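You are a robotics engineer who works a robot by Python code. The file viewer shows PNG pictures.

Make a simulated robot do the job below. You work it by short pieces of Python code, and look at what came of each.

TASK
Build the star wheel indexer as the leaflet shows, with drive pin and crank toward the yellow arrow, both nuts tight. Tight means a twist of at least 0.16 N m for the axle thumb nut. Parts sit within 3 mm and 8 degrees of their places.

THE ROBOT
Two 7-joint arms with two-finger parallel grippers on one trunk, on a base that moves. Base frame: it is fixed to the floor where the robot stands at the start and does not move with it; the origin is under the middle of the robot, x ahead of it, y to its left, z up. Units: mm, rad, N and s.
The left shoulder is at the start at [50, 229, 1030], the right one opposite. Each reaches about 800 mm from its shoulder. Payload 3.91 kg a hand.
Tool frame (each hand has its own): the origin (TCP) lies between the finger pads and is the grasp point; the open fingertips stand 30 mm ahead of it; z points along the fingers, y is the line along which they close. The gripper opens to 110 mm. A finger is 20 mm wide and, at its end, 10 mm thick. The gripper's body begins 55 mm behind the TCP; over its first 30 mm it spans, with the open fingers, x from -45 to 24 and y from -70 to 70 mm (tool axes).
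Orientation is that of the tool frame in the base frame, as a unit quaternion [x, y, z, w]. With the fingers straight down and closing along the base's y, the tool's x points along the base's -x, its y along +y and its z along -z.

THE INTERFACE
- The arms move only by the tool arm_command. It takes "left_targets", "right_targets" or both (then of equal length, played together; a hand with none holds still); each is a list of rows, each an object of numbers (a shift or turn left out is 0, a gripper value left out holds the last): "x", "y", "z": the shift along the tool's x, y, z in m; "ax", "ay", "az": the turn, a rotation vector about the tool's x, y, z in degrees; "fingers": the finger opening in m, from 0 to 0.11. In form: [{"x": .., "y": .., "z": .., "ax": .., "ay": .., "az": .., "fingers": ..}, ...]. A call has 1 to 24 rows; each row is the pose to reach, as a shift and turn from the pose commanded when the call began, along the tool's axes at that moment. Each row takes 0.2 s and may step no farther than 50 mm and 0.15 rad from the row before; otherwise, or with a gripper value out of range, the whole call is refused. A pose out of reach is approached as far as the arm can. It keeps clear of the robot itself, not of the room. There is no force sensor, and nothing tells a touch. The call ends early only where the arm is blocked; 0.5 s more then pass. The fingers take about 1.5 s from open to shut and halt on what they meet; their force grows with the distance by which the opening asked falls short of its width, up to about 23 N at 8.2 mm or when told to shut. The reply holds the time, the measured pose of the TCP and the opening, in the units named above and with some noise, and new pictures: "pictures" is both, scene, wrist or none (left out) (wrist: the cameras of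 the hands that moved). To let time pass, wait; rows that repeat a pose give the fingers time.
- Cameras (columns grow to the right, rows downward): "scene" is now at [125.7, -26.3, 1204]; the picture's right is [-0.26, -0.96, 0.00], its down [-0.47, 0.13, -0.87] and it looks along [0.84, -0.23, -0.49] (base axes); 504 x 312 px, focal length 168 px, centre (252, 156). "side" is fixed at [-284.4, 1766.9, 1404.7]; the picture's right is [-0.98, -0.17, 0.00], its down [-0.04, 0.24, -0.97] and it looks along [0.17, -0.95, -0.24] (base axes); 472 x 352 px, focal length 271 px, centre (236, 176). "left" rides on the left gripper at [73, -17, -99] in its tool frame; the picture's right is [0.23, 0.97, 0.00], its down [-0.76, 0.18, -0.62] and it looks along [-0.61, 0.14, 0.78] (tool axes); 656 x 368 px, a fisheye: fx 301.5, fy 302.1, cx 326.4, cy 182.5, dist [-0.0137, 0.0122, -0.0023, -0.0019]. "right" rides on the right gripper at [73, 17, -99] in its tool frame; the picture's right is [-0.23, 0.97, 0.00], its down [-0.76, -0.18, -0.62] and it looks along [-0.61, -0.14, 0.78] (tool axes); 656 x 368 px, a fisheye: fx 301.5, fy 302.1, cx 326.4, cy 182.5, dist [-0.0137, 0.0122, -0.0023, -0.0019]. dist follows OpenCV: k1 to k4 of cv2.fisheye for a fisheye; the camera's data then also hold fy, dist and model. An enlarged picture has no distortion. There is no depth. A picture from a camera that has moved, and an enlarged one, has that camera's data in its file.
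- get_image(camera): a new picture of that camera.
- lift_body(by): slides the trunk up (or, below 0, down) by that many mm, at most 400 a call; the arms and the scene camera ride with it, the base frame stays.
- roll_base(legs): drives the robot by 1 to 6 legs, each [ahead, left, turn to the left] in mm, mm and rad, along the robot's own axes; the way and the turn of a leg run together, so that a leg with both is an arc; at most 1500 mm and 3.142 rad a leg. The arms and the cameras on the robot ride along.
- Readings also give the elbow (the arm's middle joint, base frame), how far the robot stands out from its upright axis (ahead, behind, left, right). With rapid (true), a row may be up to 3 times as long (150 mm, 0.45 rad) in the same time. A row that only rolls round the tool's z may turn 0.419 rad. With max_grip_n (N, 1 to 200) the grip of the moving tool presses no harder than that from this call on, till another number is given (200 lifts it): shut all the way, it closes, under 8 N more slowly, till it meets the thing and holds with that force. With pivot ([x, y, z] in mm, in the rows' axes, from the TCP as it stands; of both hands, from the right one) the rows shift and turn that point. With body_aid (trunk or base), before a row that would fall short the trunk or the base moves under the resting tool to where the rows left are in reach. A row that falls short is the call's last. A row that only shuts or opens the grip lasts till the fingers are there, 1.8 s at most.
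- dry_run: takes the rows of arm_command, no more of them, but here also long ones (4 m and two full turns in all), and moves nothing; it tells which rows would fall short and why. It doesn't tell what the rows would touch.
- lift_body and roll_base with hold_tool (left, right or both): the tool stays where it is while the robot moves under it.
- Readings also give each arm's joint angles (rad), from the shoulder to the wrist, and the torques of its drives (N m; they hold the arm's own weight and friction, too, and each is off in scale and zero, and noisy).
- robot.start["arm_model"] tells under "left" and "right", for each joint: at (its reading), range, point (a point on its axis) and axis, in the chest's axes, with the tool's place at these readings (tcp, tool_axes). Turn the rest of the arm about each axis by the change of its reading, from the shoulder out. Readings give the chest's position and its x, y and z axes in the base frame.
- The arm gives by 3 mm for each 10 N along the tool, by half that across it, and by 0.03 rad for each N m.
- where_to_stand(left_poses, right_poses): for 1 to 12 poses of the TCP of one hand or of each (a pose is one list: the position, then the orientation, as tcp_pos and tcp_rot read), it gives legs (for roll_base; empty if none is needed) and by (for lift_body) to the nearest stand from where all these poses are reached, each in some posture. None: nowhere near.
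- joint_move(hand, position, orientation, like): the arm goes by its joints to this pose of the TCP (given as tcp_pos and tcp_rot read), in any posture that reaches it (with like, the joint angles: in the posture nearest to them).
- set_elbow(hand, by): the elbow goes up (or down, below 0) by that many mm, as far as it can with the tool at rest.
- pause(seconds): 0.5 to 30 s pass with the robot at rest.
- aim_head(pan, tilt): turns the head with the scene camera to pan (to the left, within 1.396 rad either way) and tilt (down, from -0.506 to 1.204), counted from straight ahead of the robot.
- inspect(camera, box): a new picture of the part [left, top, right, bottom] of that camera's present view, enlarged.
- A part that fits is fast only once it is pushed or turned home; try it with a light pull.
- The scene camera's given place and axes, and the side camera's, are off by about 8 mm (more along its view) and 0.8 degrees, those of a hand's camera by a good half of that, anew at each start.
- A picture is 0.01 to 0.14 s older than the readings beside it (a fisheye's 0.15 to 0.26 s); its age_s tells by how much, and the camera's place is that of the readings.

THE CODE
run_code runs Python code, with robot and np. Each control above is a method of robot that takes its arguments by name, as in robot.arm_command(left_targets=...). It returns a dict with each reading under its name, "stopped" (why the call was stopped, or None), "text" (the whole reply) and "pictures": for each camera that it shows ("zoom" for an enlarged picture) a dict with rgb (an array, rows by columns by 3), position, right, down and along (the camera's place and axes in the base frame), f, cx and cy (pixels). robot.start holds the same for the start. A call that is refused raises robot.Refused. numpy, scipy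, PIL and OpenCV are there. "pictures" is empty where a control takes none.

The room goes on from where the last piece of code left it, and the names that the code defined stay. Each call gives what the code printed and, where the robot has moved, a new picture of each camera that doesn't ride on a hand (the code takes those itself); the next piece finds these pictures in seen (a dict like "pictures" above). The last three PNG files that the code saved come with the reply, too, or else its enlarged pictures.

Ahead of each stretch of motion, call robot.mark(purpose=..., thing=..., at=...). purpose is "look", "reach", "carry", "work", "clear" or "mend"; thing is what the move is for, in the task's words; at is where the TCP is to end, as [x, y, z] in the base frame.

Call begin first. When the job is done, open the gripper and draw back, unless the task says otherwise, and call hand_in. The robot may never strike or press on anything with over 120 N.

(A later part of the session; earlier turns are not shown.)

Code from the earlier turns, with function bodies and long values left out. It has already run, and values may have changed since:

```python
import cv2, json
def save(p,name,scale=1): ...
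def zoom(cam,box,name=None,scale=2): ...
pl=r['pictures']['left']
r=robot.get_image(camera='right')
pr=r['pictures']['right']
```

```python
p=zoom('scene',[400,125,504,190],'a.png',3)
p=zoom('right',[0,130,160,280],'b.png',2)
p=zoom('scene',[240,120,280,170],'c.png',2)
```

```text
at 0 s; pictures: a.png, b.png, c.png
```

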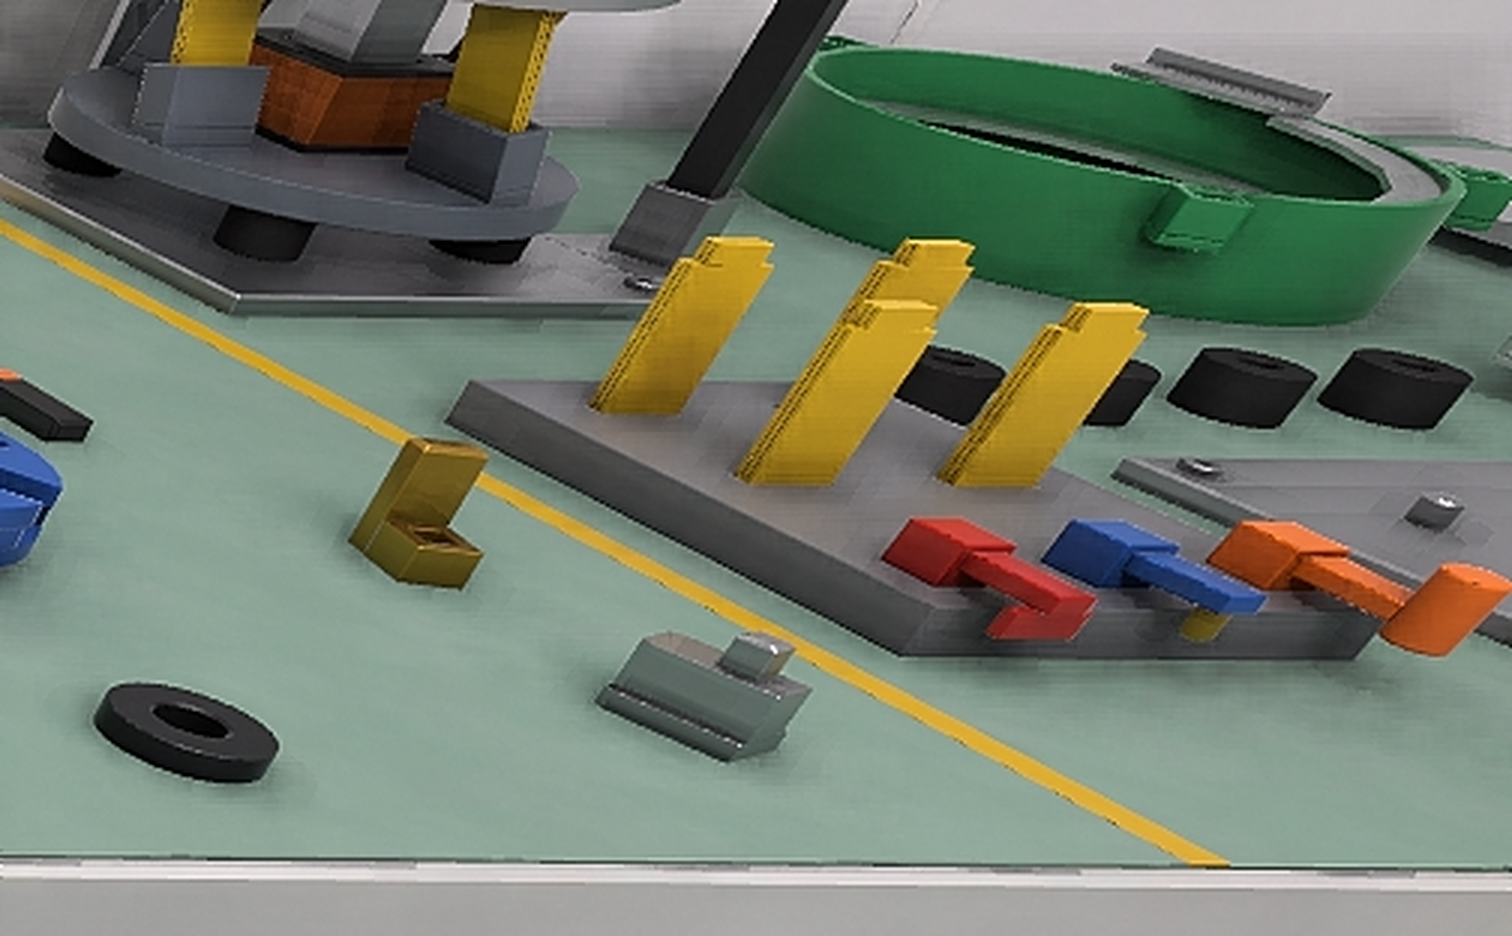

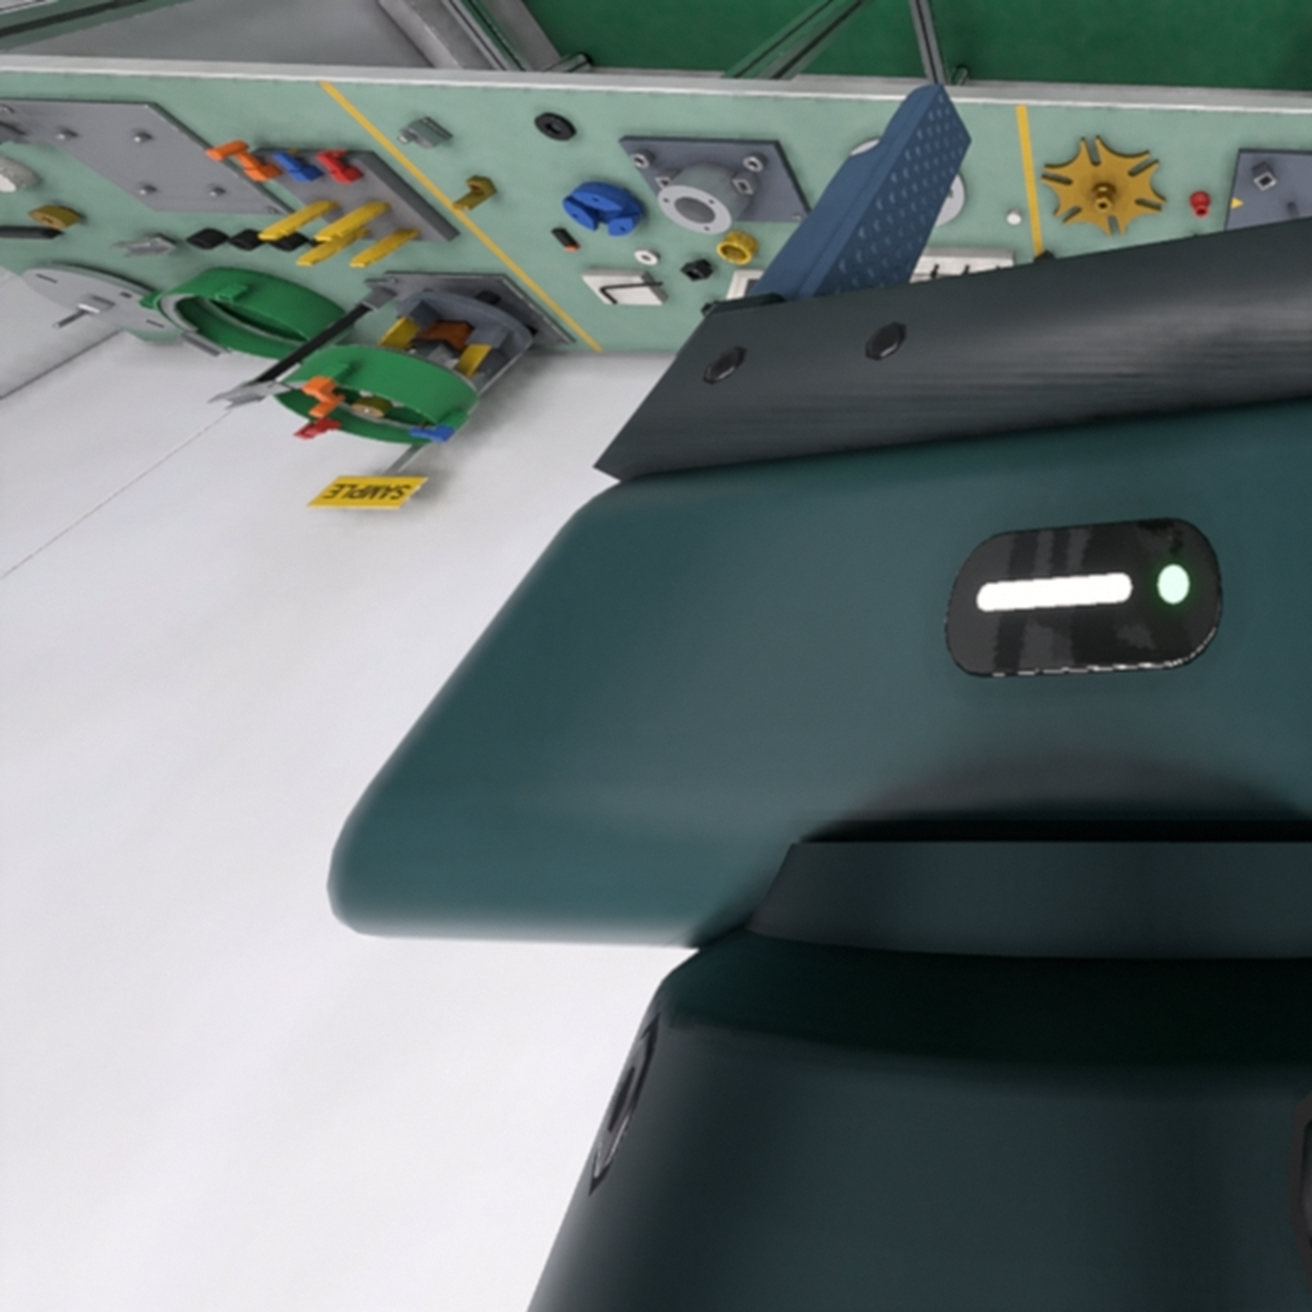

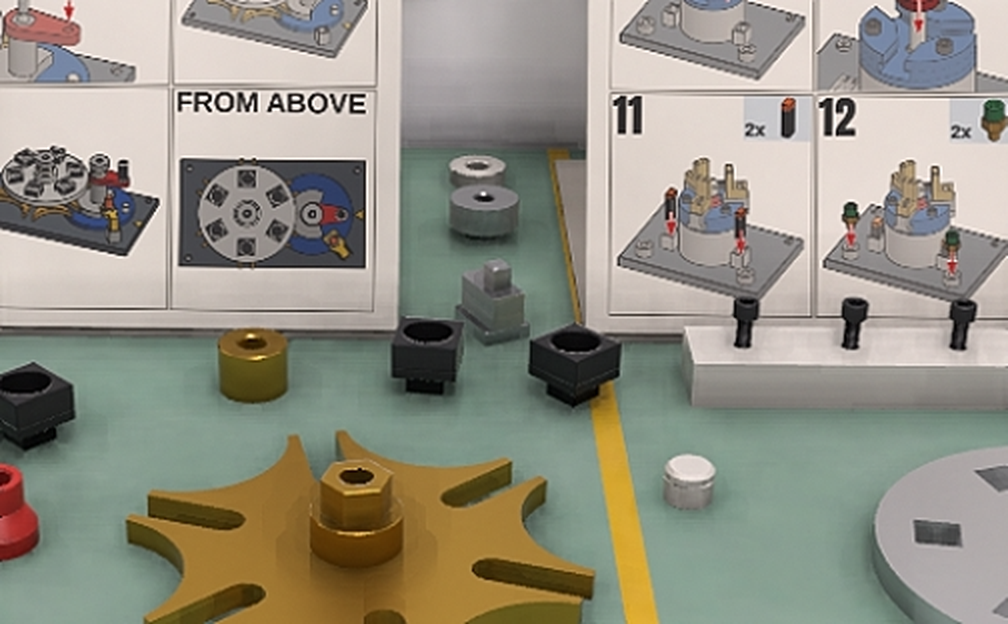

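```python
import os
print(os.getcwd())
from scipy.spatial.transform import Rotation as Rot
from scipy.optimize import least_squares
np.set_printoptions(precision=2,suppress=True,linewidth=160)
def camR(p): # columns right, down, along
    M=np.array([p['right'],p['down'],p['along']],float).T
    U,_,Vt=np.linalg.svd(M); return U@Vt
def ray(p,u,v):
    if p.get('model')=='fisheye':
        K=np.array([[p['f'],0,p['cx']],[0,p['fy'],p['cy']],[0,0,1.]])
        xy=cv2.fisheye.undistortPoints(np.array([[[u,v]]],float),K,np.array(p['dist'],float))[0,0]
        d=np.array([xy[0],xy[1],1.])
    else: d=np.array([(u-p['cx'])/p['f'],(v-p['cy'])/p.get('fy',p['f']),1.])
    d=camR(p)@d; return np.array(p['position'],float), d/np.linalg.norm(d)
def proj(p,P):
    P=np.atleast_2d(np.asarray(P,float)); c=(P-np.array(p['position']))@camR(p)
    if p.get('model')=='fisheye':
        r=np.hypot(c[:,0],c[:,1]); th=np.arctan2(r,c[:,2]); k=p['dist']
        td=th*(1+k[0]*th**2+k[1]*th**4+k[2]*th**6+k[3]*th**8); s=td/np.maximum(r,1e-9)
        return np.c_[p['cx']+p['f']*c[:,0]*s,p['cy']+p['fy']*c[:,1]*s]
    return np.c_[p['cx']+p['f']*c[:,0]/c[:,2],p['cy']+p.get('fy',p['f'])*c[:,1]/c[:,2]]
def tri(rays):
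    A=np.zeros((3,3));b=np.zeros(3)
    for o,d in rays:
        M=np.eye(3)-np.outer(d,d);A+=M;b+=M@o
    X=np.linalg.solve(A,b); return X,[float(np.linalg.norm(np.cross(X-o,d))) for o,d in rays]
def onz(p,u,v,z):
    o,d=ray(p,u,v); return o+d*(z-o[2])/d[2]
zs=zoom('scene',[205,130,290,183]); zr=zoom('right',[250,150,410,240],'a.png',2); zl=zoom('left',[0,80,140,200],'b.png',2); zd=zoom('side',[100,165,180,215],'c.png',3)
for z in (zr,zl,zd): print(z['rgb'].shape,{k:v for k,v in z.items() if k!='rgb'})
```

```text
/workdir/runs/start0
(656, 656, 3) {'position': array([ 276.1,  -31.2, 1340.2]), 'right': array([0.23, 0.97, 0.  ]), 'down': array([ 0.76, -0.18,  0.62]), 'along': array([ 0.61, -0.14, -0.78]), 'f': 1189.9, 'cx': 312.4, 'cy': 276.0, 'age_s': 0.175}
(656, 656, 3) {'position': array([ 362.3,  343.3, 1277.5]), 'right': array([-0.23,  0.97,  0.  ]), 'down': array([0.76, 0.18, 0.62]), 'along': array([ 0.61,  0.14, -0.78]), 'f': 291.9, 'cx': 625.8, 'cy': 625.8, 'age_s': 0.178}
(352, 472, 3) {'position': array([-284.4, 1766.9, 1404.7]), 'right': array([-0.98, -0.17,  0.  ]), 'down': array([-0.04,  0.24, -0.97]), 'along': array([ 0.17, -0.95, -0.24]), 'f': 1599.8, 'cx': 802.4, 'cy': 93.4, 'age_s': 0.019}
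at 0 s; pictures: a.png, b.png, c.png
```

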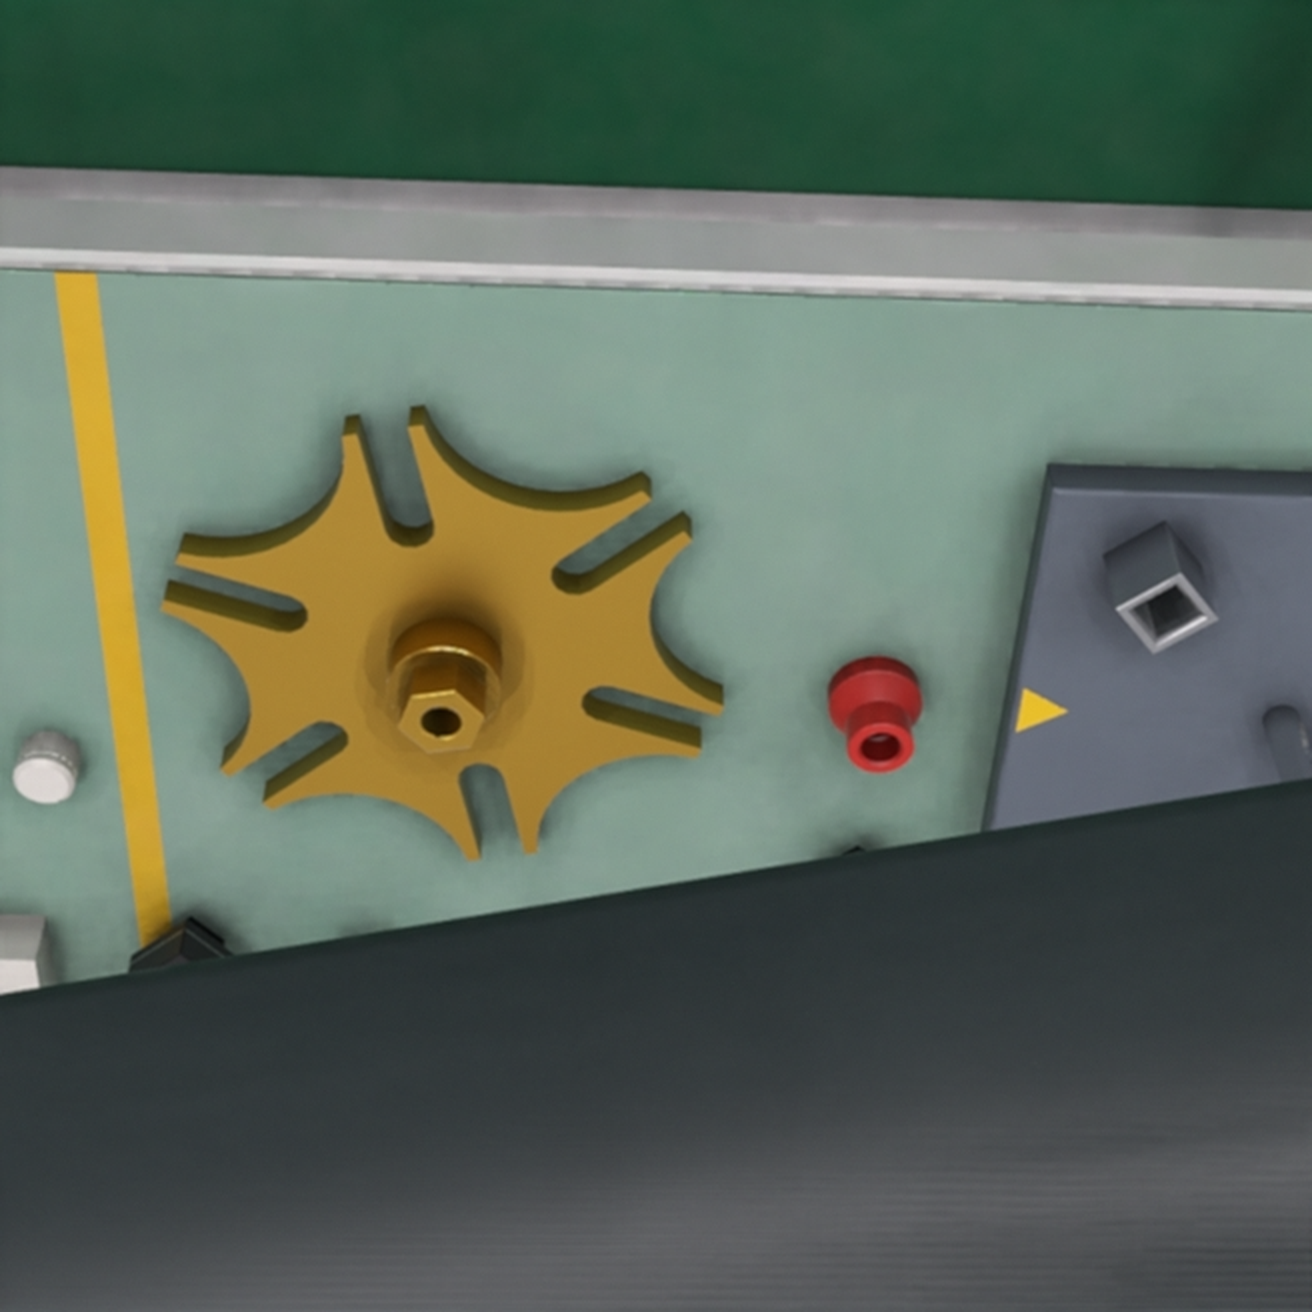

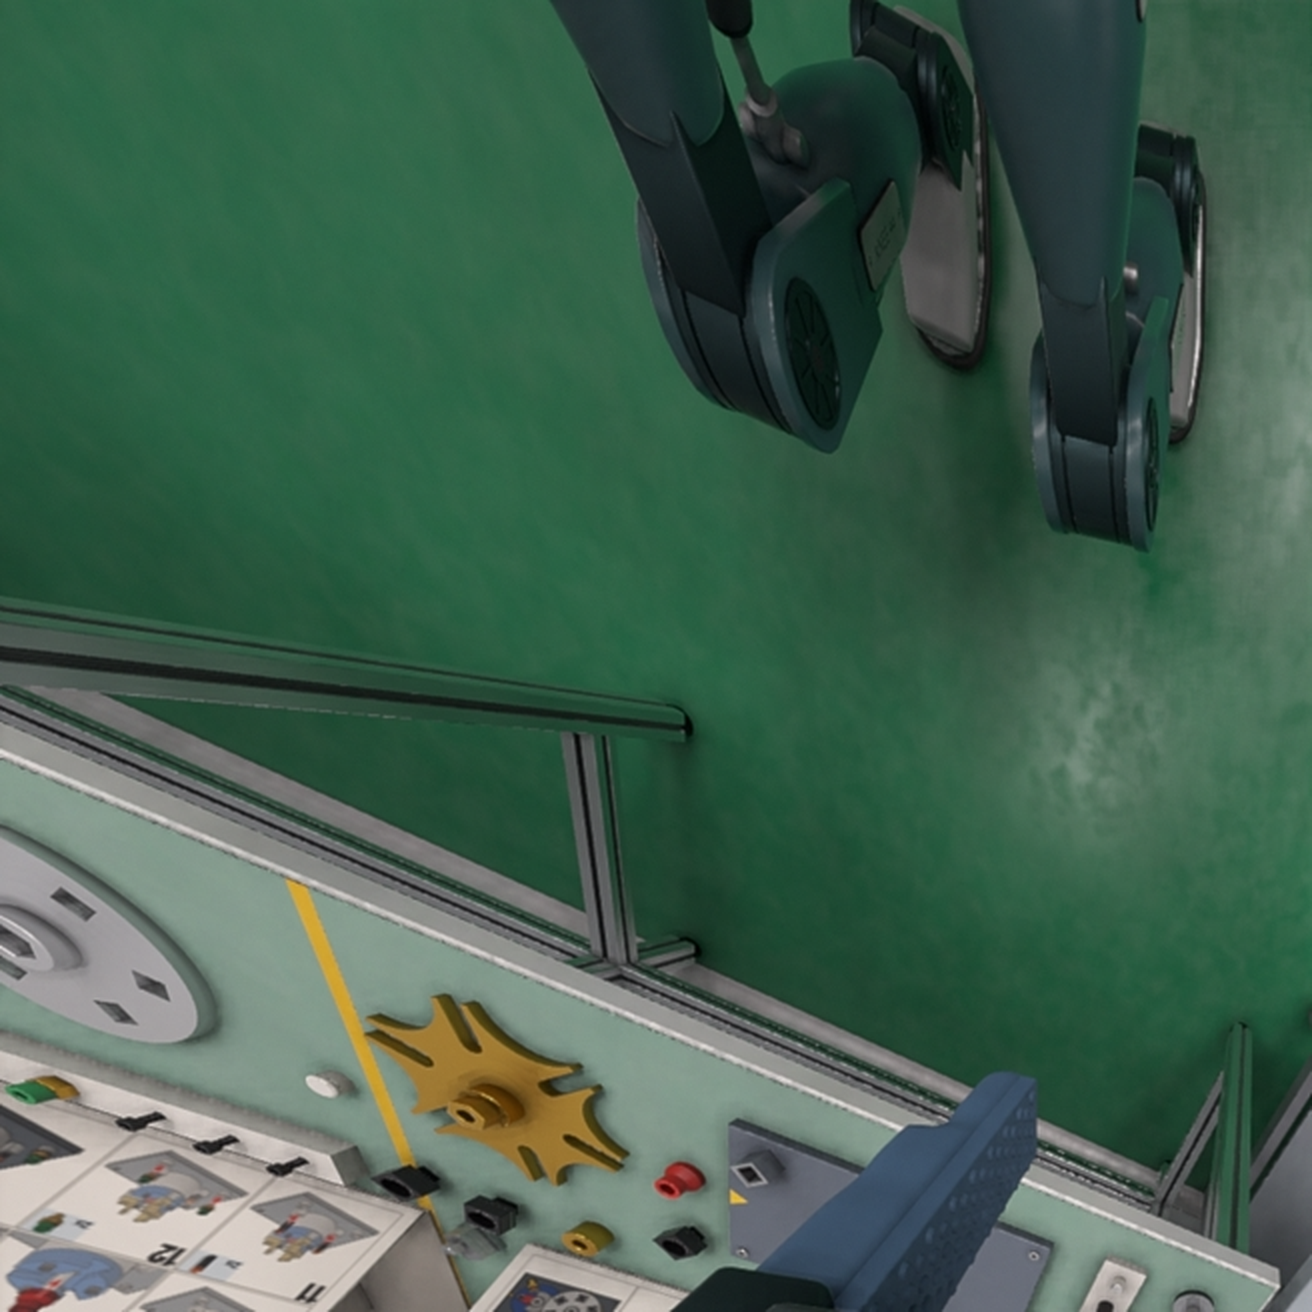

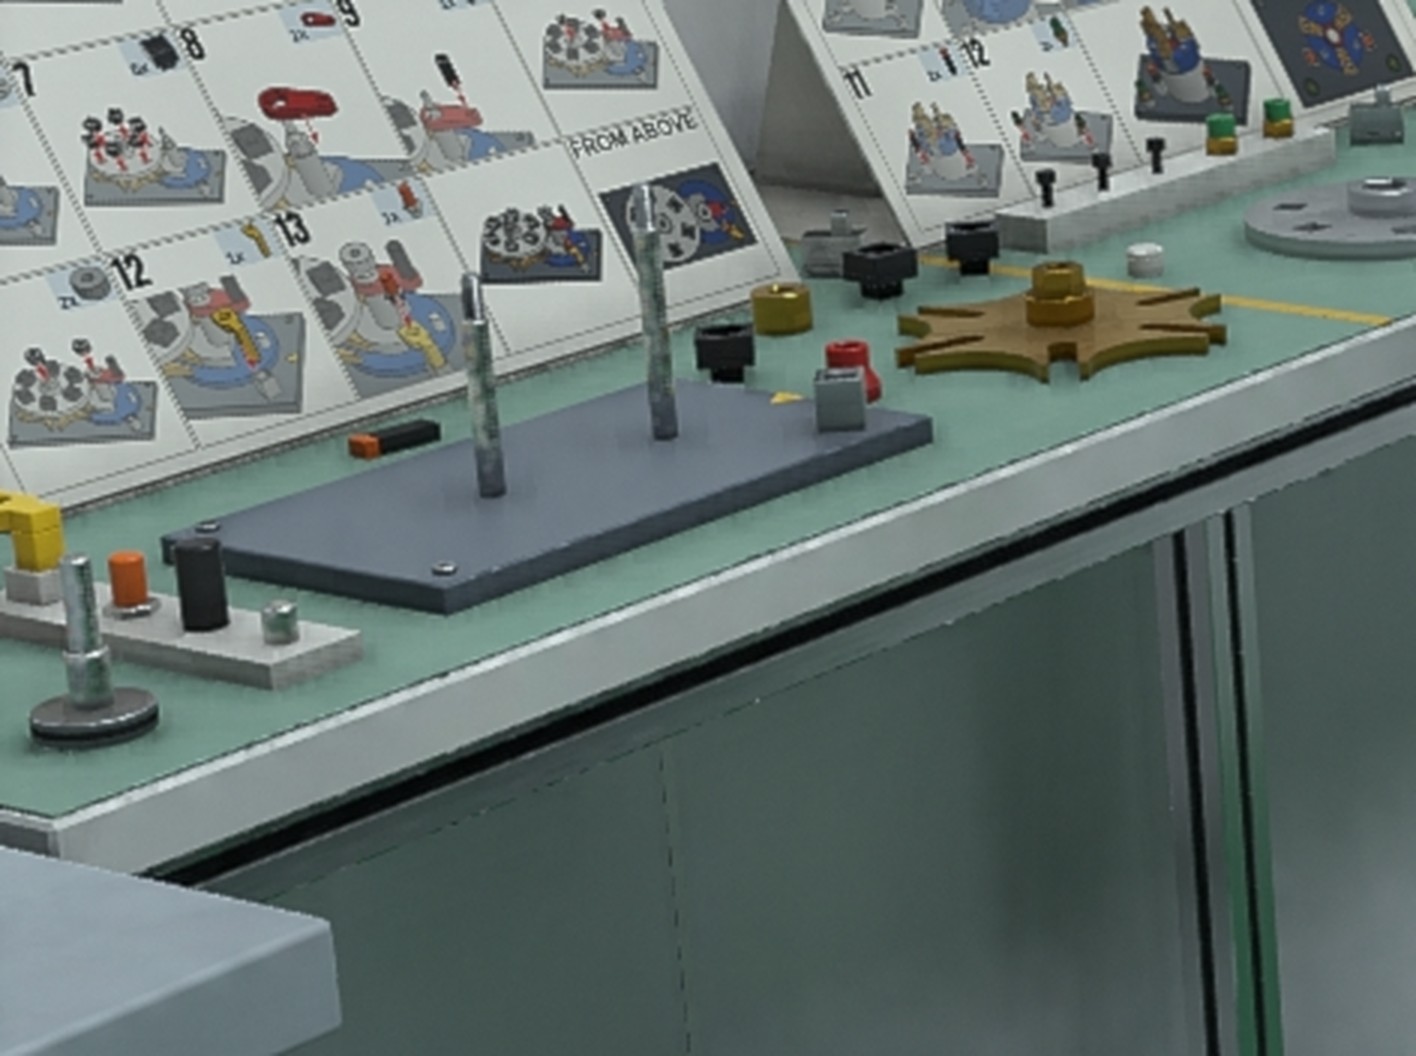

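```python
zs2=zoom('scene',[140,135,225,185])
def T(*obs):
    X,e=tri([ray(p,u/s,v/s) for p,u,v,s in obs]); print(X,np.round(e,1)); return X
print('hub'); T((zs,768,497,3),(zr,441,721,2),(zl,467,1113,2),(zd,1058,268,3)); T((zs,768,497,3),(zr,441,721,2),(zl,467,1113,2))
print('red'); T((zs,256,498,3),(zr,880,746,2),(zl,668,1186,2))
print('tape'); T((zs,1213,938,3),(zr,76,273,2),(zl,297,883,2))
print('plate corner top'); T((zs2,1172,680,3),(zr,1053,488,2),(zl,730,1127,2),(zd,932,420,3))
print('arrow tip'); T((zs2,1183,491,3),(zr,1068,711,2),(zl,747,1201,2))
print('axles'); T((zs2,432,122,3),(zd,472,274,3)); T((zs2,843,52,3),(zd,645,187,3));T((zs2,523,483,3),(zd,492,492,3)); T((zs2,923,487,3),(zd,665,435,3))
```

```text
hub
[ 667.37 -164.2   888.11] [7.5 6.2 2.3 3.3]
[ 671.9  -166.27  883.14] [7.  5.7 1.5]
red
[716.49 -58.22 873.44] [6.1 5.  1.3]
tape
[ 542.49 -221.96  849.17] [7.6 6.  2.1]
plate corner top
[649.35  -2.44 864.7 ] [6.2 4.9 4.9 3.2]
arrow tip
[725.72  -8.   862.76] [6.4 4.3 2.6]
axles
[758.25 135.76 955.17] [3.4 3.4]
[733.19  50.71 971.31] [3.2 3.2]
[757.67 137.51 868.7 ] [3.3 3.3]
[732.82  52.37 868.84] [3.5 3.5]
at 0 s; pictures: 024_zoom.png
```

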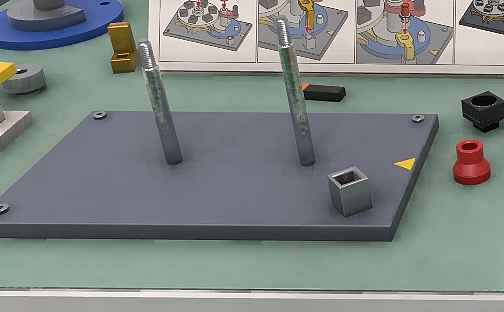

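```python
zA=zoom('scene',[100,125,170,178]); zC=zoom('scene',[265,130,350,183]); zD=zoom('scene',[335,130,420,183]); zE=zoom('scene',[160,80,260,150])
Z0=855
e1=onz(zs2,0,860/3,Z0); e2=onz(zC,0,0,Z0)
a=onz(zs2,0/3,673/3,Z0+10); b=onz(zs2,1172/3,680/3,Z0+10); print(a,b,np.arctan2(*(a-b)[[0,1]]))
a=onz(zA,762/3,820/3,Z0+10); print(a,np.arctan2(*(a-b)[[0,1]]))
th0=-0.272
def tob(P): return Rot.from_euler('z',-th0).apply(P)
L=dict(driver=(zA,945,10,62),short=(zA,613,362,8),nut1=(zA,910,366,16),crankhex=(zA,478,560,10),crankhole=(zA,547,483,10),pin=(zA,432,750,22),handle=(zA,525,583,42),sensor=(zA,656,538,32),brk=(zA,814,360,45),
 plateFL=(zA,762,820,10),plateBL=(zA,1122,485,10),plateFR=(zs2,1172,680,10),plateBR=(zs2,1313,343,10),ax1=(zs2,523,483,10),ax2=(zs2,923,487,10),sock=(zs2,1043,530,32),
 nest1=(zs,301,365,22),tall=(zs,622,308,18),nest2=(zs,870,293,22),nest3=(zs,1078,306,22),star=(zs,768,497,34),nut2=(zs,950,102,16),wash1=(zs,940,58,7),jaw=(zs,965,198,28),dial=(zC,758,553,20),nest4=(zD,506,266,22),nest5=(zD,386,138,22),wash2=(zD,760,346,7),
 leafL=(zs2,445,215,0),leafR=(zs,830,290,0),leaf2L=(zs,1092,300,0),leaf2R=(zD,322,312,0),wall=(zs,950,35,0),edge=(zs2,700,868,0),gripbody=(zD,525,420,55))
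for k,(p,u,v,h) in L.items():
    P=onz(p,u/3,v/3,Z0+h); print(k,P,tob(P))
print(robot.start['text'])
```

```text
[705.59 227.38 865.  ] [641.5   1.9 865. ] 0.2769581516197832
[710.59 243.55 865.  ] 0.2785073226542708
driver [1076.19  284.78  917.  ] [960.12 563.44 917.  ]
short [964.52 351.98 863.  ] [834.49 598.16 863.  ]
nut1 [921.93 268.25 871.  ] [815.97 506.07 871.  ]
crankhex [847.42 341.41 865.  ] [724.54 556.53 865.  ]
crankhole [886.67 340.53 865.  ] [762.59 566.23 865.  ]
pin [735.24 306.06 877.  ] [625.98 492.33 877.  ]
handle [765.6  293.38 897.  ] [658.63 488.28 897.  ]
sensor [801.54 283.7  887.  ] [695.85 488.61 887.  ]
brk [862.21 265.43 900.  ] [759.2  487.31 900.  ]
plateFL [710.59 243.55 865.  ] [619.04 425.51 865.  ]
plateBL [848.64 205.18 865.  ] [762.32 425.63 865.  ]
plateFR [641.5   1.9 865. ] [617.4  174.17 865.  ]
plateBR [778.19 -35.31 865.  ] [759.06 175.05 865.  ]
ax1 [757.62 137.86 865.  ] [692.73 336.33 865.  ]
ax2 [732.54  52.49 865.  ] [691.5  247.36 865.  ]
sock [669.19  23.43 887.  ] [638.29 202.35 887.  ]
nest1 [767.28 -68.79 877.  ] [757.55 139.87 877.  ]
tall [ 785.16 -150.68  873.  ] [796.77  65.8  873.  ]
nest2 [ 769.11 -210.95  877.  ] [797.51   3.44 877.  ]
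nest3 [ 748.4  -258.87  877.  ] [790.44 -48.29 877.  ]
star [ 656.26 -156.27  889.  ] [674.12  25.78 889.  ]
nut2 [ 897.24 -271.74  871.  ] [937.26 -20.7  871.  ]
wash1 [ 953.09 -285.95  862.  ] [994.87 -19.38 862.  ]
jaw [ 805.42 -247.21  883.  ] [842.23 -21.74 883.  ]
dial [ 597.   -373.95  875.  ] [ 675.52 -199.81  875.  ]
nest4 [ 654.14 -691.65  877.  ] [ 815.91 -490.48  877.  ]
nest5 [ 730.44 -727.49  877.  ] [ 899.03 -504.5   877.  ]
wash2 [ 623.26 -745.68  862.  ] [ 800.68 -550.82  862.  ]
leafL [932.75 184.05 855.  ] [849.01 427.88 855.  ]
leafR [ 816.99 -213.51  855.  ] [844.32  13.83 855.  ]
leaf2L [ 792.73 -279.32  855.  ] [838.62 -56.07 855.  ]
leaf2R [ 679.62 -666.29  855.  ] [ 833.64 -459.21  855.  ]
wall [ 988.41 -300.28  855.  ] [1032.74  -23.7   855.  ]
edge [616.78  89.71 855.  ] [570.01 252.11 855.  ]
gripbody [ 539.51 -567.34  910.  ] [ 672.1  -401.53  910.  ]
clock: 0.0
left_tcp_pos: [435.9, 359.3, 1178.9]
left_tcp_rot: [-0.001, 1.0, 0.0, 0.0]
left_width: 109.9
left_joint angles: [-0.405, 2.468, 0.702, 1.176, 2.314, -1.918, 0.244]
left_joint torques: [8.32, 7.75, 3.59, -4.03, 0.01, -0.03, 0.18]
left_elbow: [161.5, 412.4, 1251.4]
right_tcp_pos: [349.4, -49.0, 1242.9]
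right_tcp_rot: [0.0, 1.0, 0.0, 0.001]
right_width: 110.1
right_joint angles: [2.595, 0.211, -1.733, 1.15, -0.642, 2.011, -2.066]
right_joint torques: [8.44, 2.24, 4.26, -3.5, -0.01, -0.12, -0.07]
right_elbow: [214.6, -275.0, 1289.6]
trunk travel left (down, up): [-250.0, 253.0]
robot x, y, heading: [0.7, 1.5, -0.0]
stands out: [481.0, 295.0, 484.0, 342.0]
chest position: [1.1, -0.6, 1029.8]
chest axes: [[1.0, 0.0, 0.0], [0.0, 1.0, 0.0], [0.0, 0.0, 1.0]]
head pan, tilt: [-0.267, 0.511]
at 0 s; pictures: 026_zoom.png, 027_zoom.png, 028_zoom.png
```

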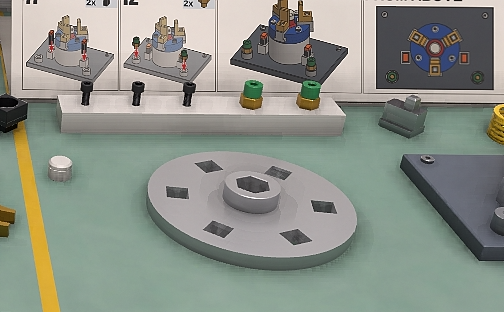

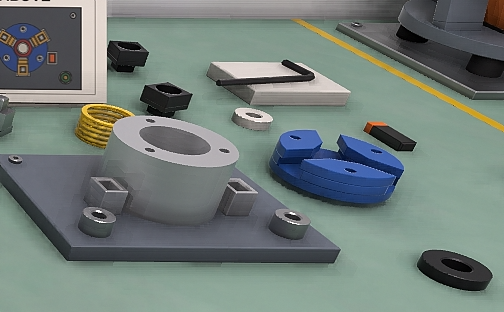

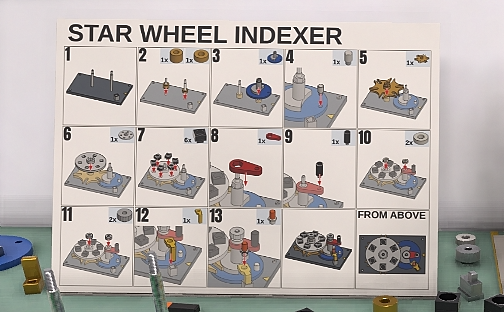

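```python
zS=zoom('side',[50,130,210,230])
zG=zoom('side',[125,90,215,160],'a.png',3)
zF=zoom('scene',[240,78,370,160],'b.png',3)
print('leaf1 TL'); print(tob(T((zE,56,19,1),(zS,275,268,3))))
print('leaf1 TR'); print(tob(T((zE,446,24,1),(zS,700,205,3))))
print('leaf1 BL'); print(tob(T((zE,52,290,1),(zS,447,600,3))))
print('leaf1 BR'); print(tob(T((zE,437,294,1),(zS,840,490,3))))
zH=zoom('scene',[110,0,300,80],'c.png',3)
```

```text
leaf1 TL
[1077.28  142.31 1116.37] [5.8 5.8]
[ 999.44  426.5  1116.37]
leaf1 TR
[ 963.4  -263.07 1114.22] [8.3 8.3]
[ 998.65    5.43 1114.22]
leaf1 BL
[932.11 181.74 867.15] [7.7 7.7]
[849.02 425.47 867.15]
leaf1 BR
[ 816.31 -211.65  864.52] [6. 6.]
[843.16  15.44 864.52]
at 0 s; pictures: a.png, b.png, c.png
```

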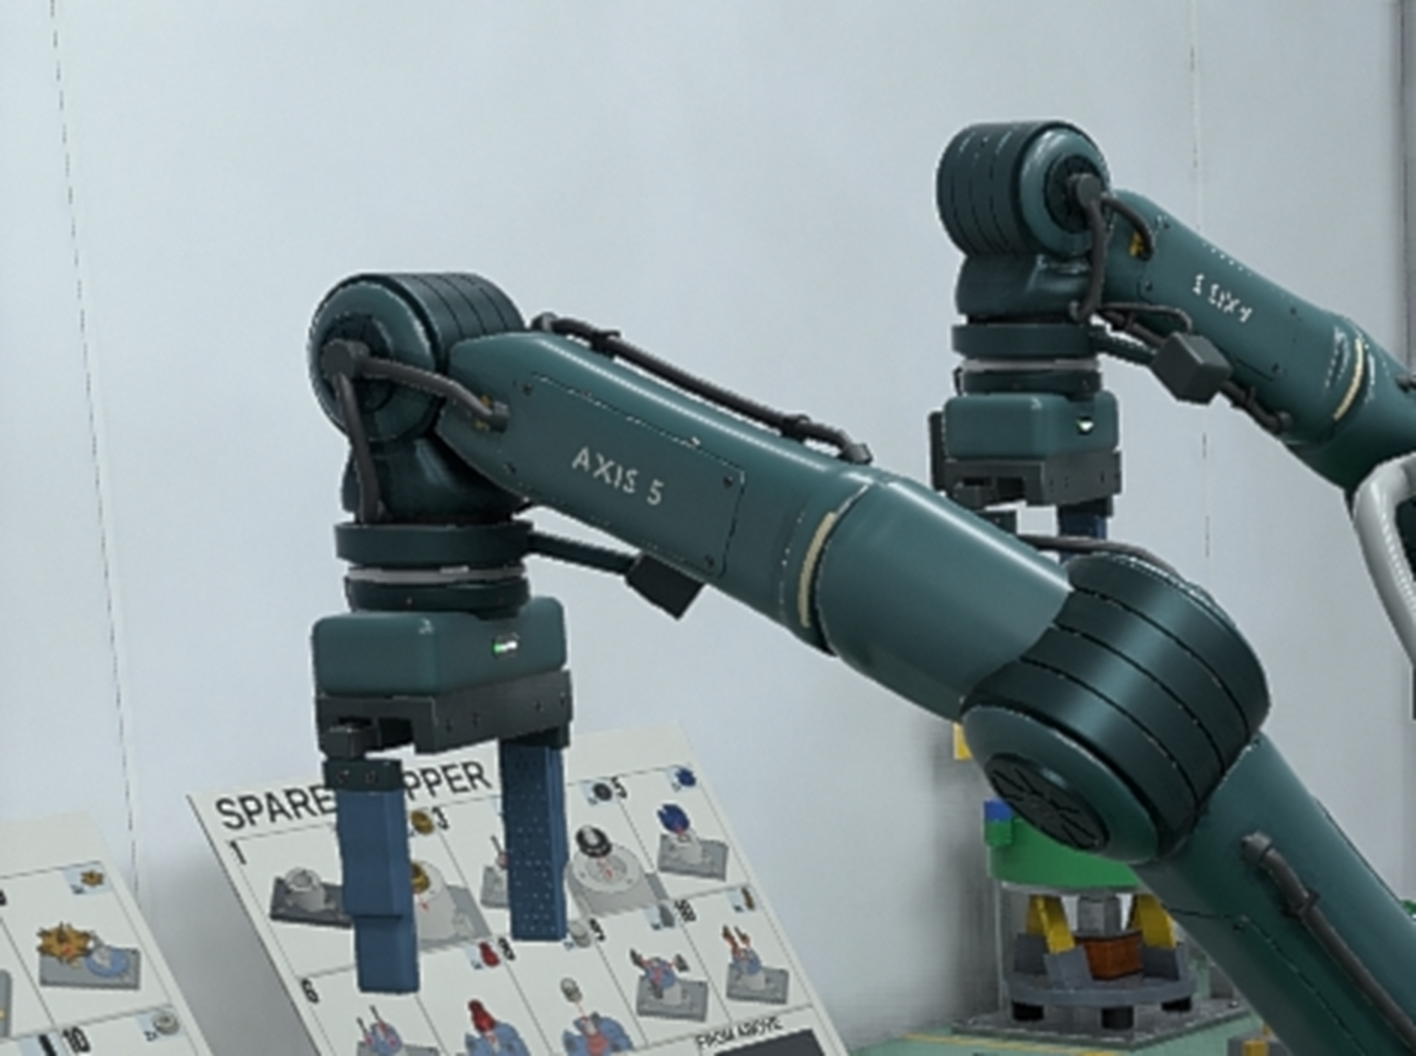

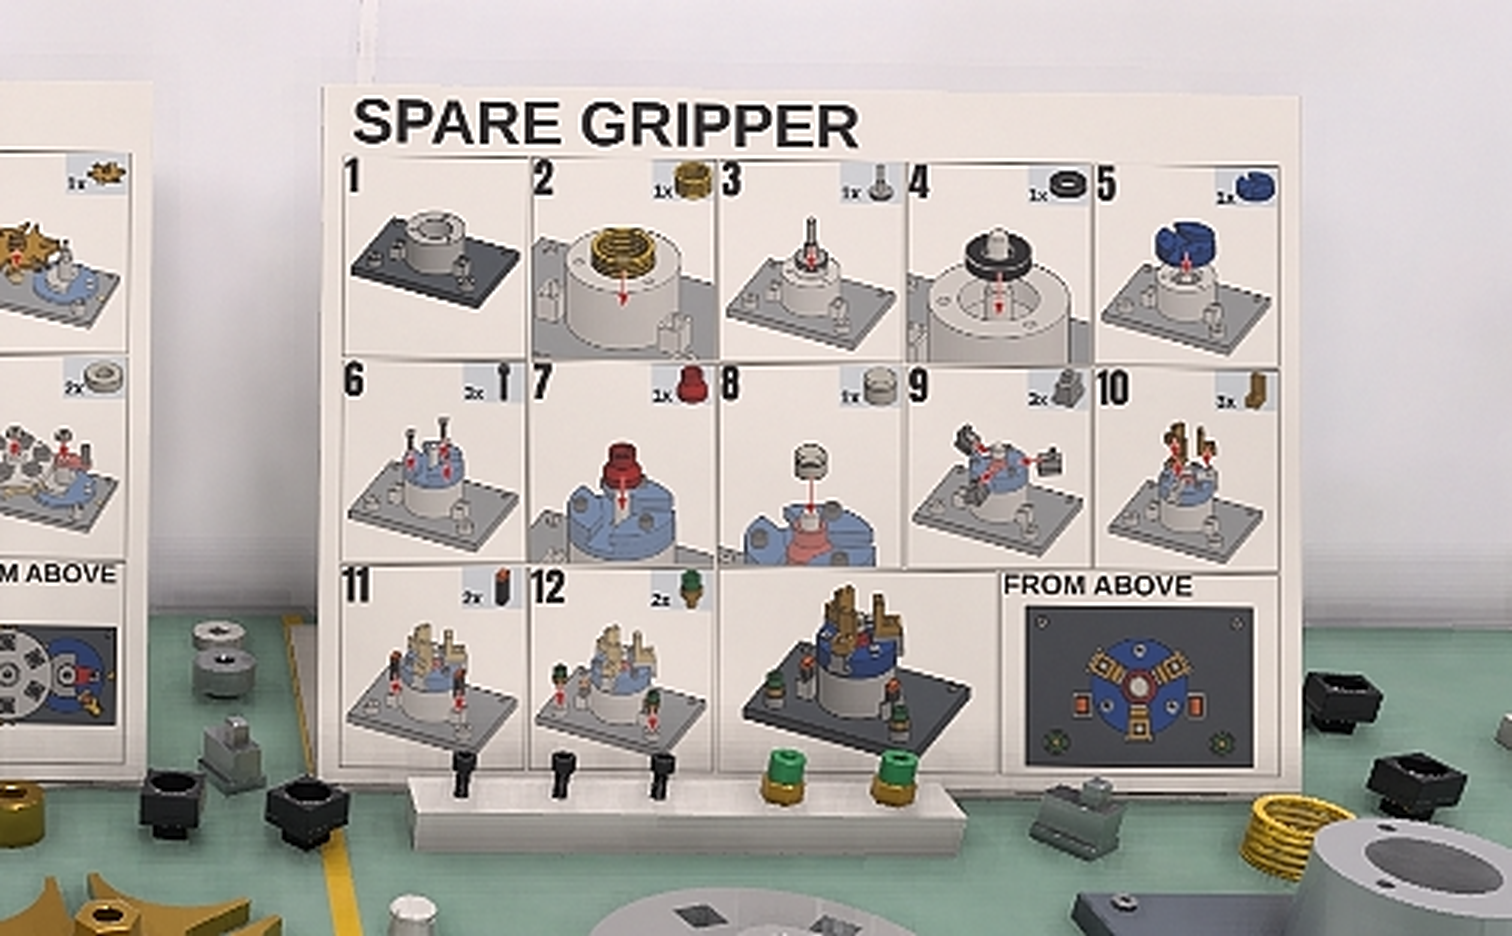

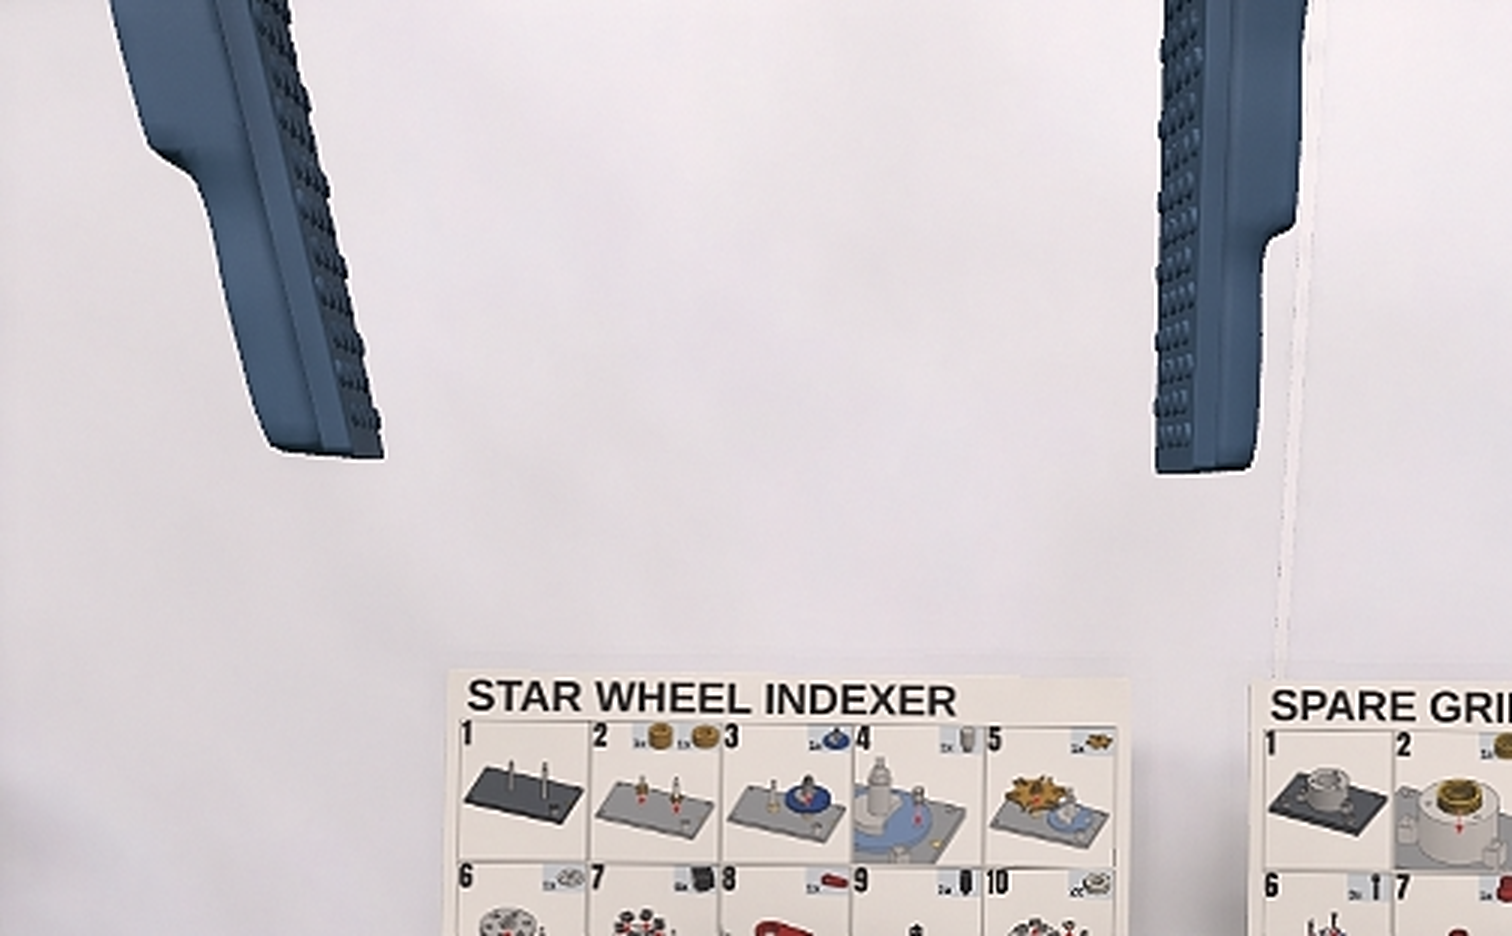

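```python
for i in range(3):
    r=robot.get_image(camera='left'); print(r['text'], r.keys(), r['pictures']['left']['position'].tolist(), r['pictures']['left']['along'].tolist())
AM=robot.start['arm_model']
def fk(side,q,full=False):
    m=AM[side]; R=np.eye(3); t=np.zeros(3); pts=[]; axs=[]
    for i in range(7):
        a=np.array(m['axis'][i]); a=a/np.linalg.norm(a); p=np.array(m['point'][i])
        pts.append(R@p+t); axs.append(R@a)
        Ri=Rot.from_rotvec(a*(q[i]-m['at'][i])).as_matrix()
        t=R@(p-Ri@p)+t; R=R@Ri
    P=R@np.array(m['tcp'])+t; Rt=R@np.array(m['tool_axes']).T
    return (P,Rt,np.array(pts),np.array(axs)) if full else (P,Rt)
for s in ('left','right'):
    P,Rt,pts,axs=fk(s,np.zeros(7),True); print(s,P);print(Rt);print(pts);print(axs)
r=robot.dry_run(left_targets=[dict(z=0.1)]); print(r)
```

```text
taken dict_keys(['stopped', 'text', 'taken', 'pictures']) [362.3, 343.3, 1277.5] [0.6073, 0.1425, -0.7815]
taken dict_keys(['stopped', 'text', 'taken', 'pictures']) [362.3, 343.3, 1277.5] [0.6073, 0.1425, -0.7815]
taken dict_keys(['stopped', 'text', 'taken', 'pictures']) [362.3, 343.3, 1277.5] [0.6073, 0.1425, -0.7815]
left [  49.94  229.01 -799.97]
[[-1. -0. -0.]
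 [-0.  1.  0.]
 [ 0.  0. -1.]]
[[  50.    164.6     0.  ]
 [  50.    229.      0.  ]
 [  50.    228.96  -92.97]
 [  70.03  228.99 -310.01]
 [  50.03  229.   -406.02]
 [  49.96  228.99 -609.97]
 [  50.03  229.01 -664.97]]
[[ 0. -1.  0.]
 [ 1.  0.  0.]
 [-0.  0.  1.]
 [ 0. -1. -0.]
 [-0. -0.  1.]
 [ 0. -1. -0.]
 [ 0. -0.  1.]]
right [  49.94 -229.06 -799.95]
[[-1.  0.  0.]
 [ 0.  1.  0.]
 [-0.  0. -1.]]
[[  50.   -164.6     0.  ]
 [  50.   -229.      0.  ]
 [  49.98 -228.98  -93.03]
 [  70.02 -228.96 -310.01]
 [  49.97 -229.03 -405.94]
 [  50.01 -228.98 -609.95]
 [  49.95 -229.01 -664.95]]
[[ 0. -1.  0.]
 [-1.  0. -0.]
 [ 0. -0. -1.]
 [-0. -1. -0.]
 [ 0.  0. -1.]
 [-0. -1. -0.]
 [ 0.  0. -1.]]
{'stopped': None, 'text': 'every row is in reach', 'every row is in reach': '', 'pictures': {}}
at 0 s; pictures: scene, side
```

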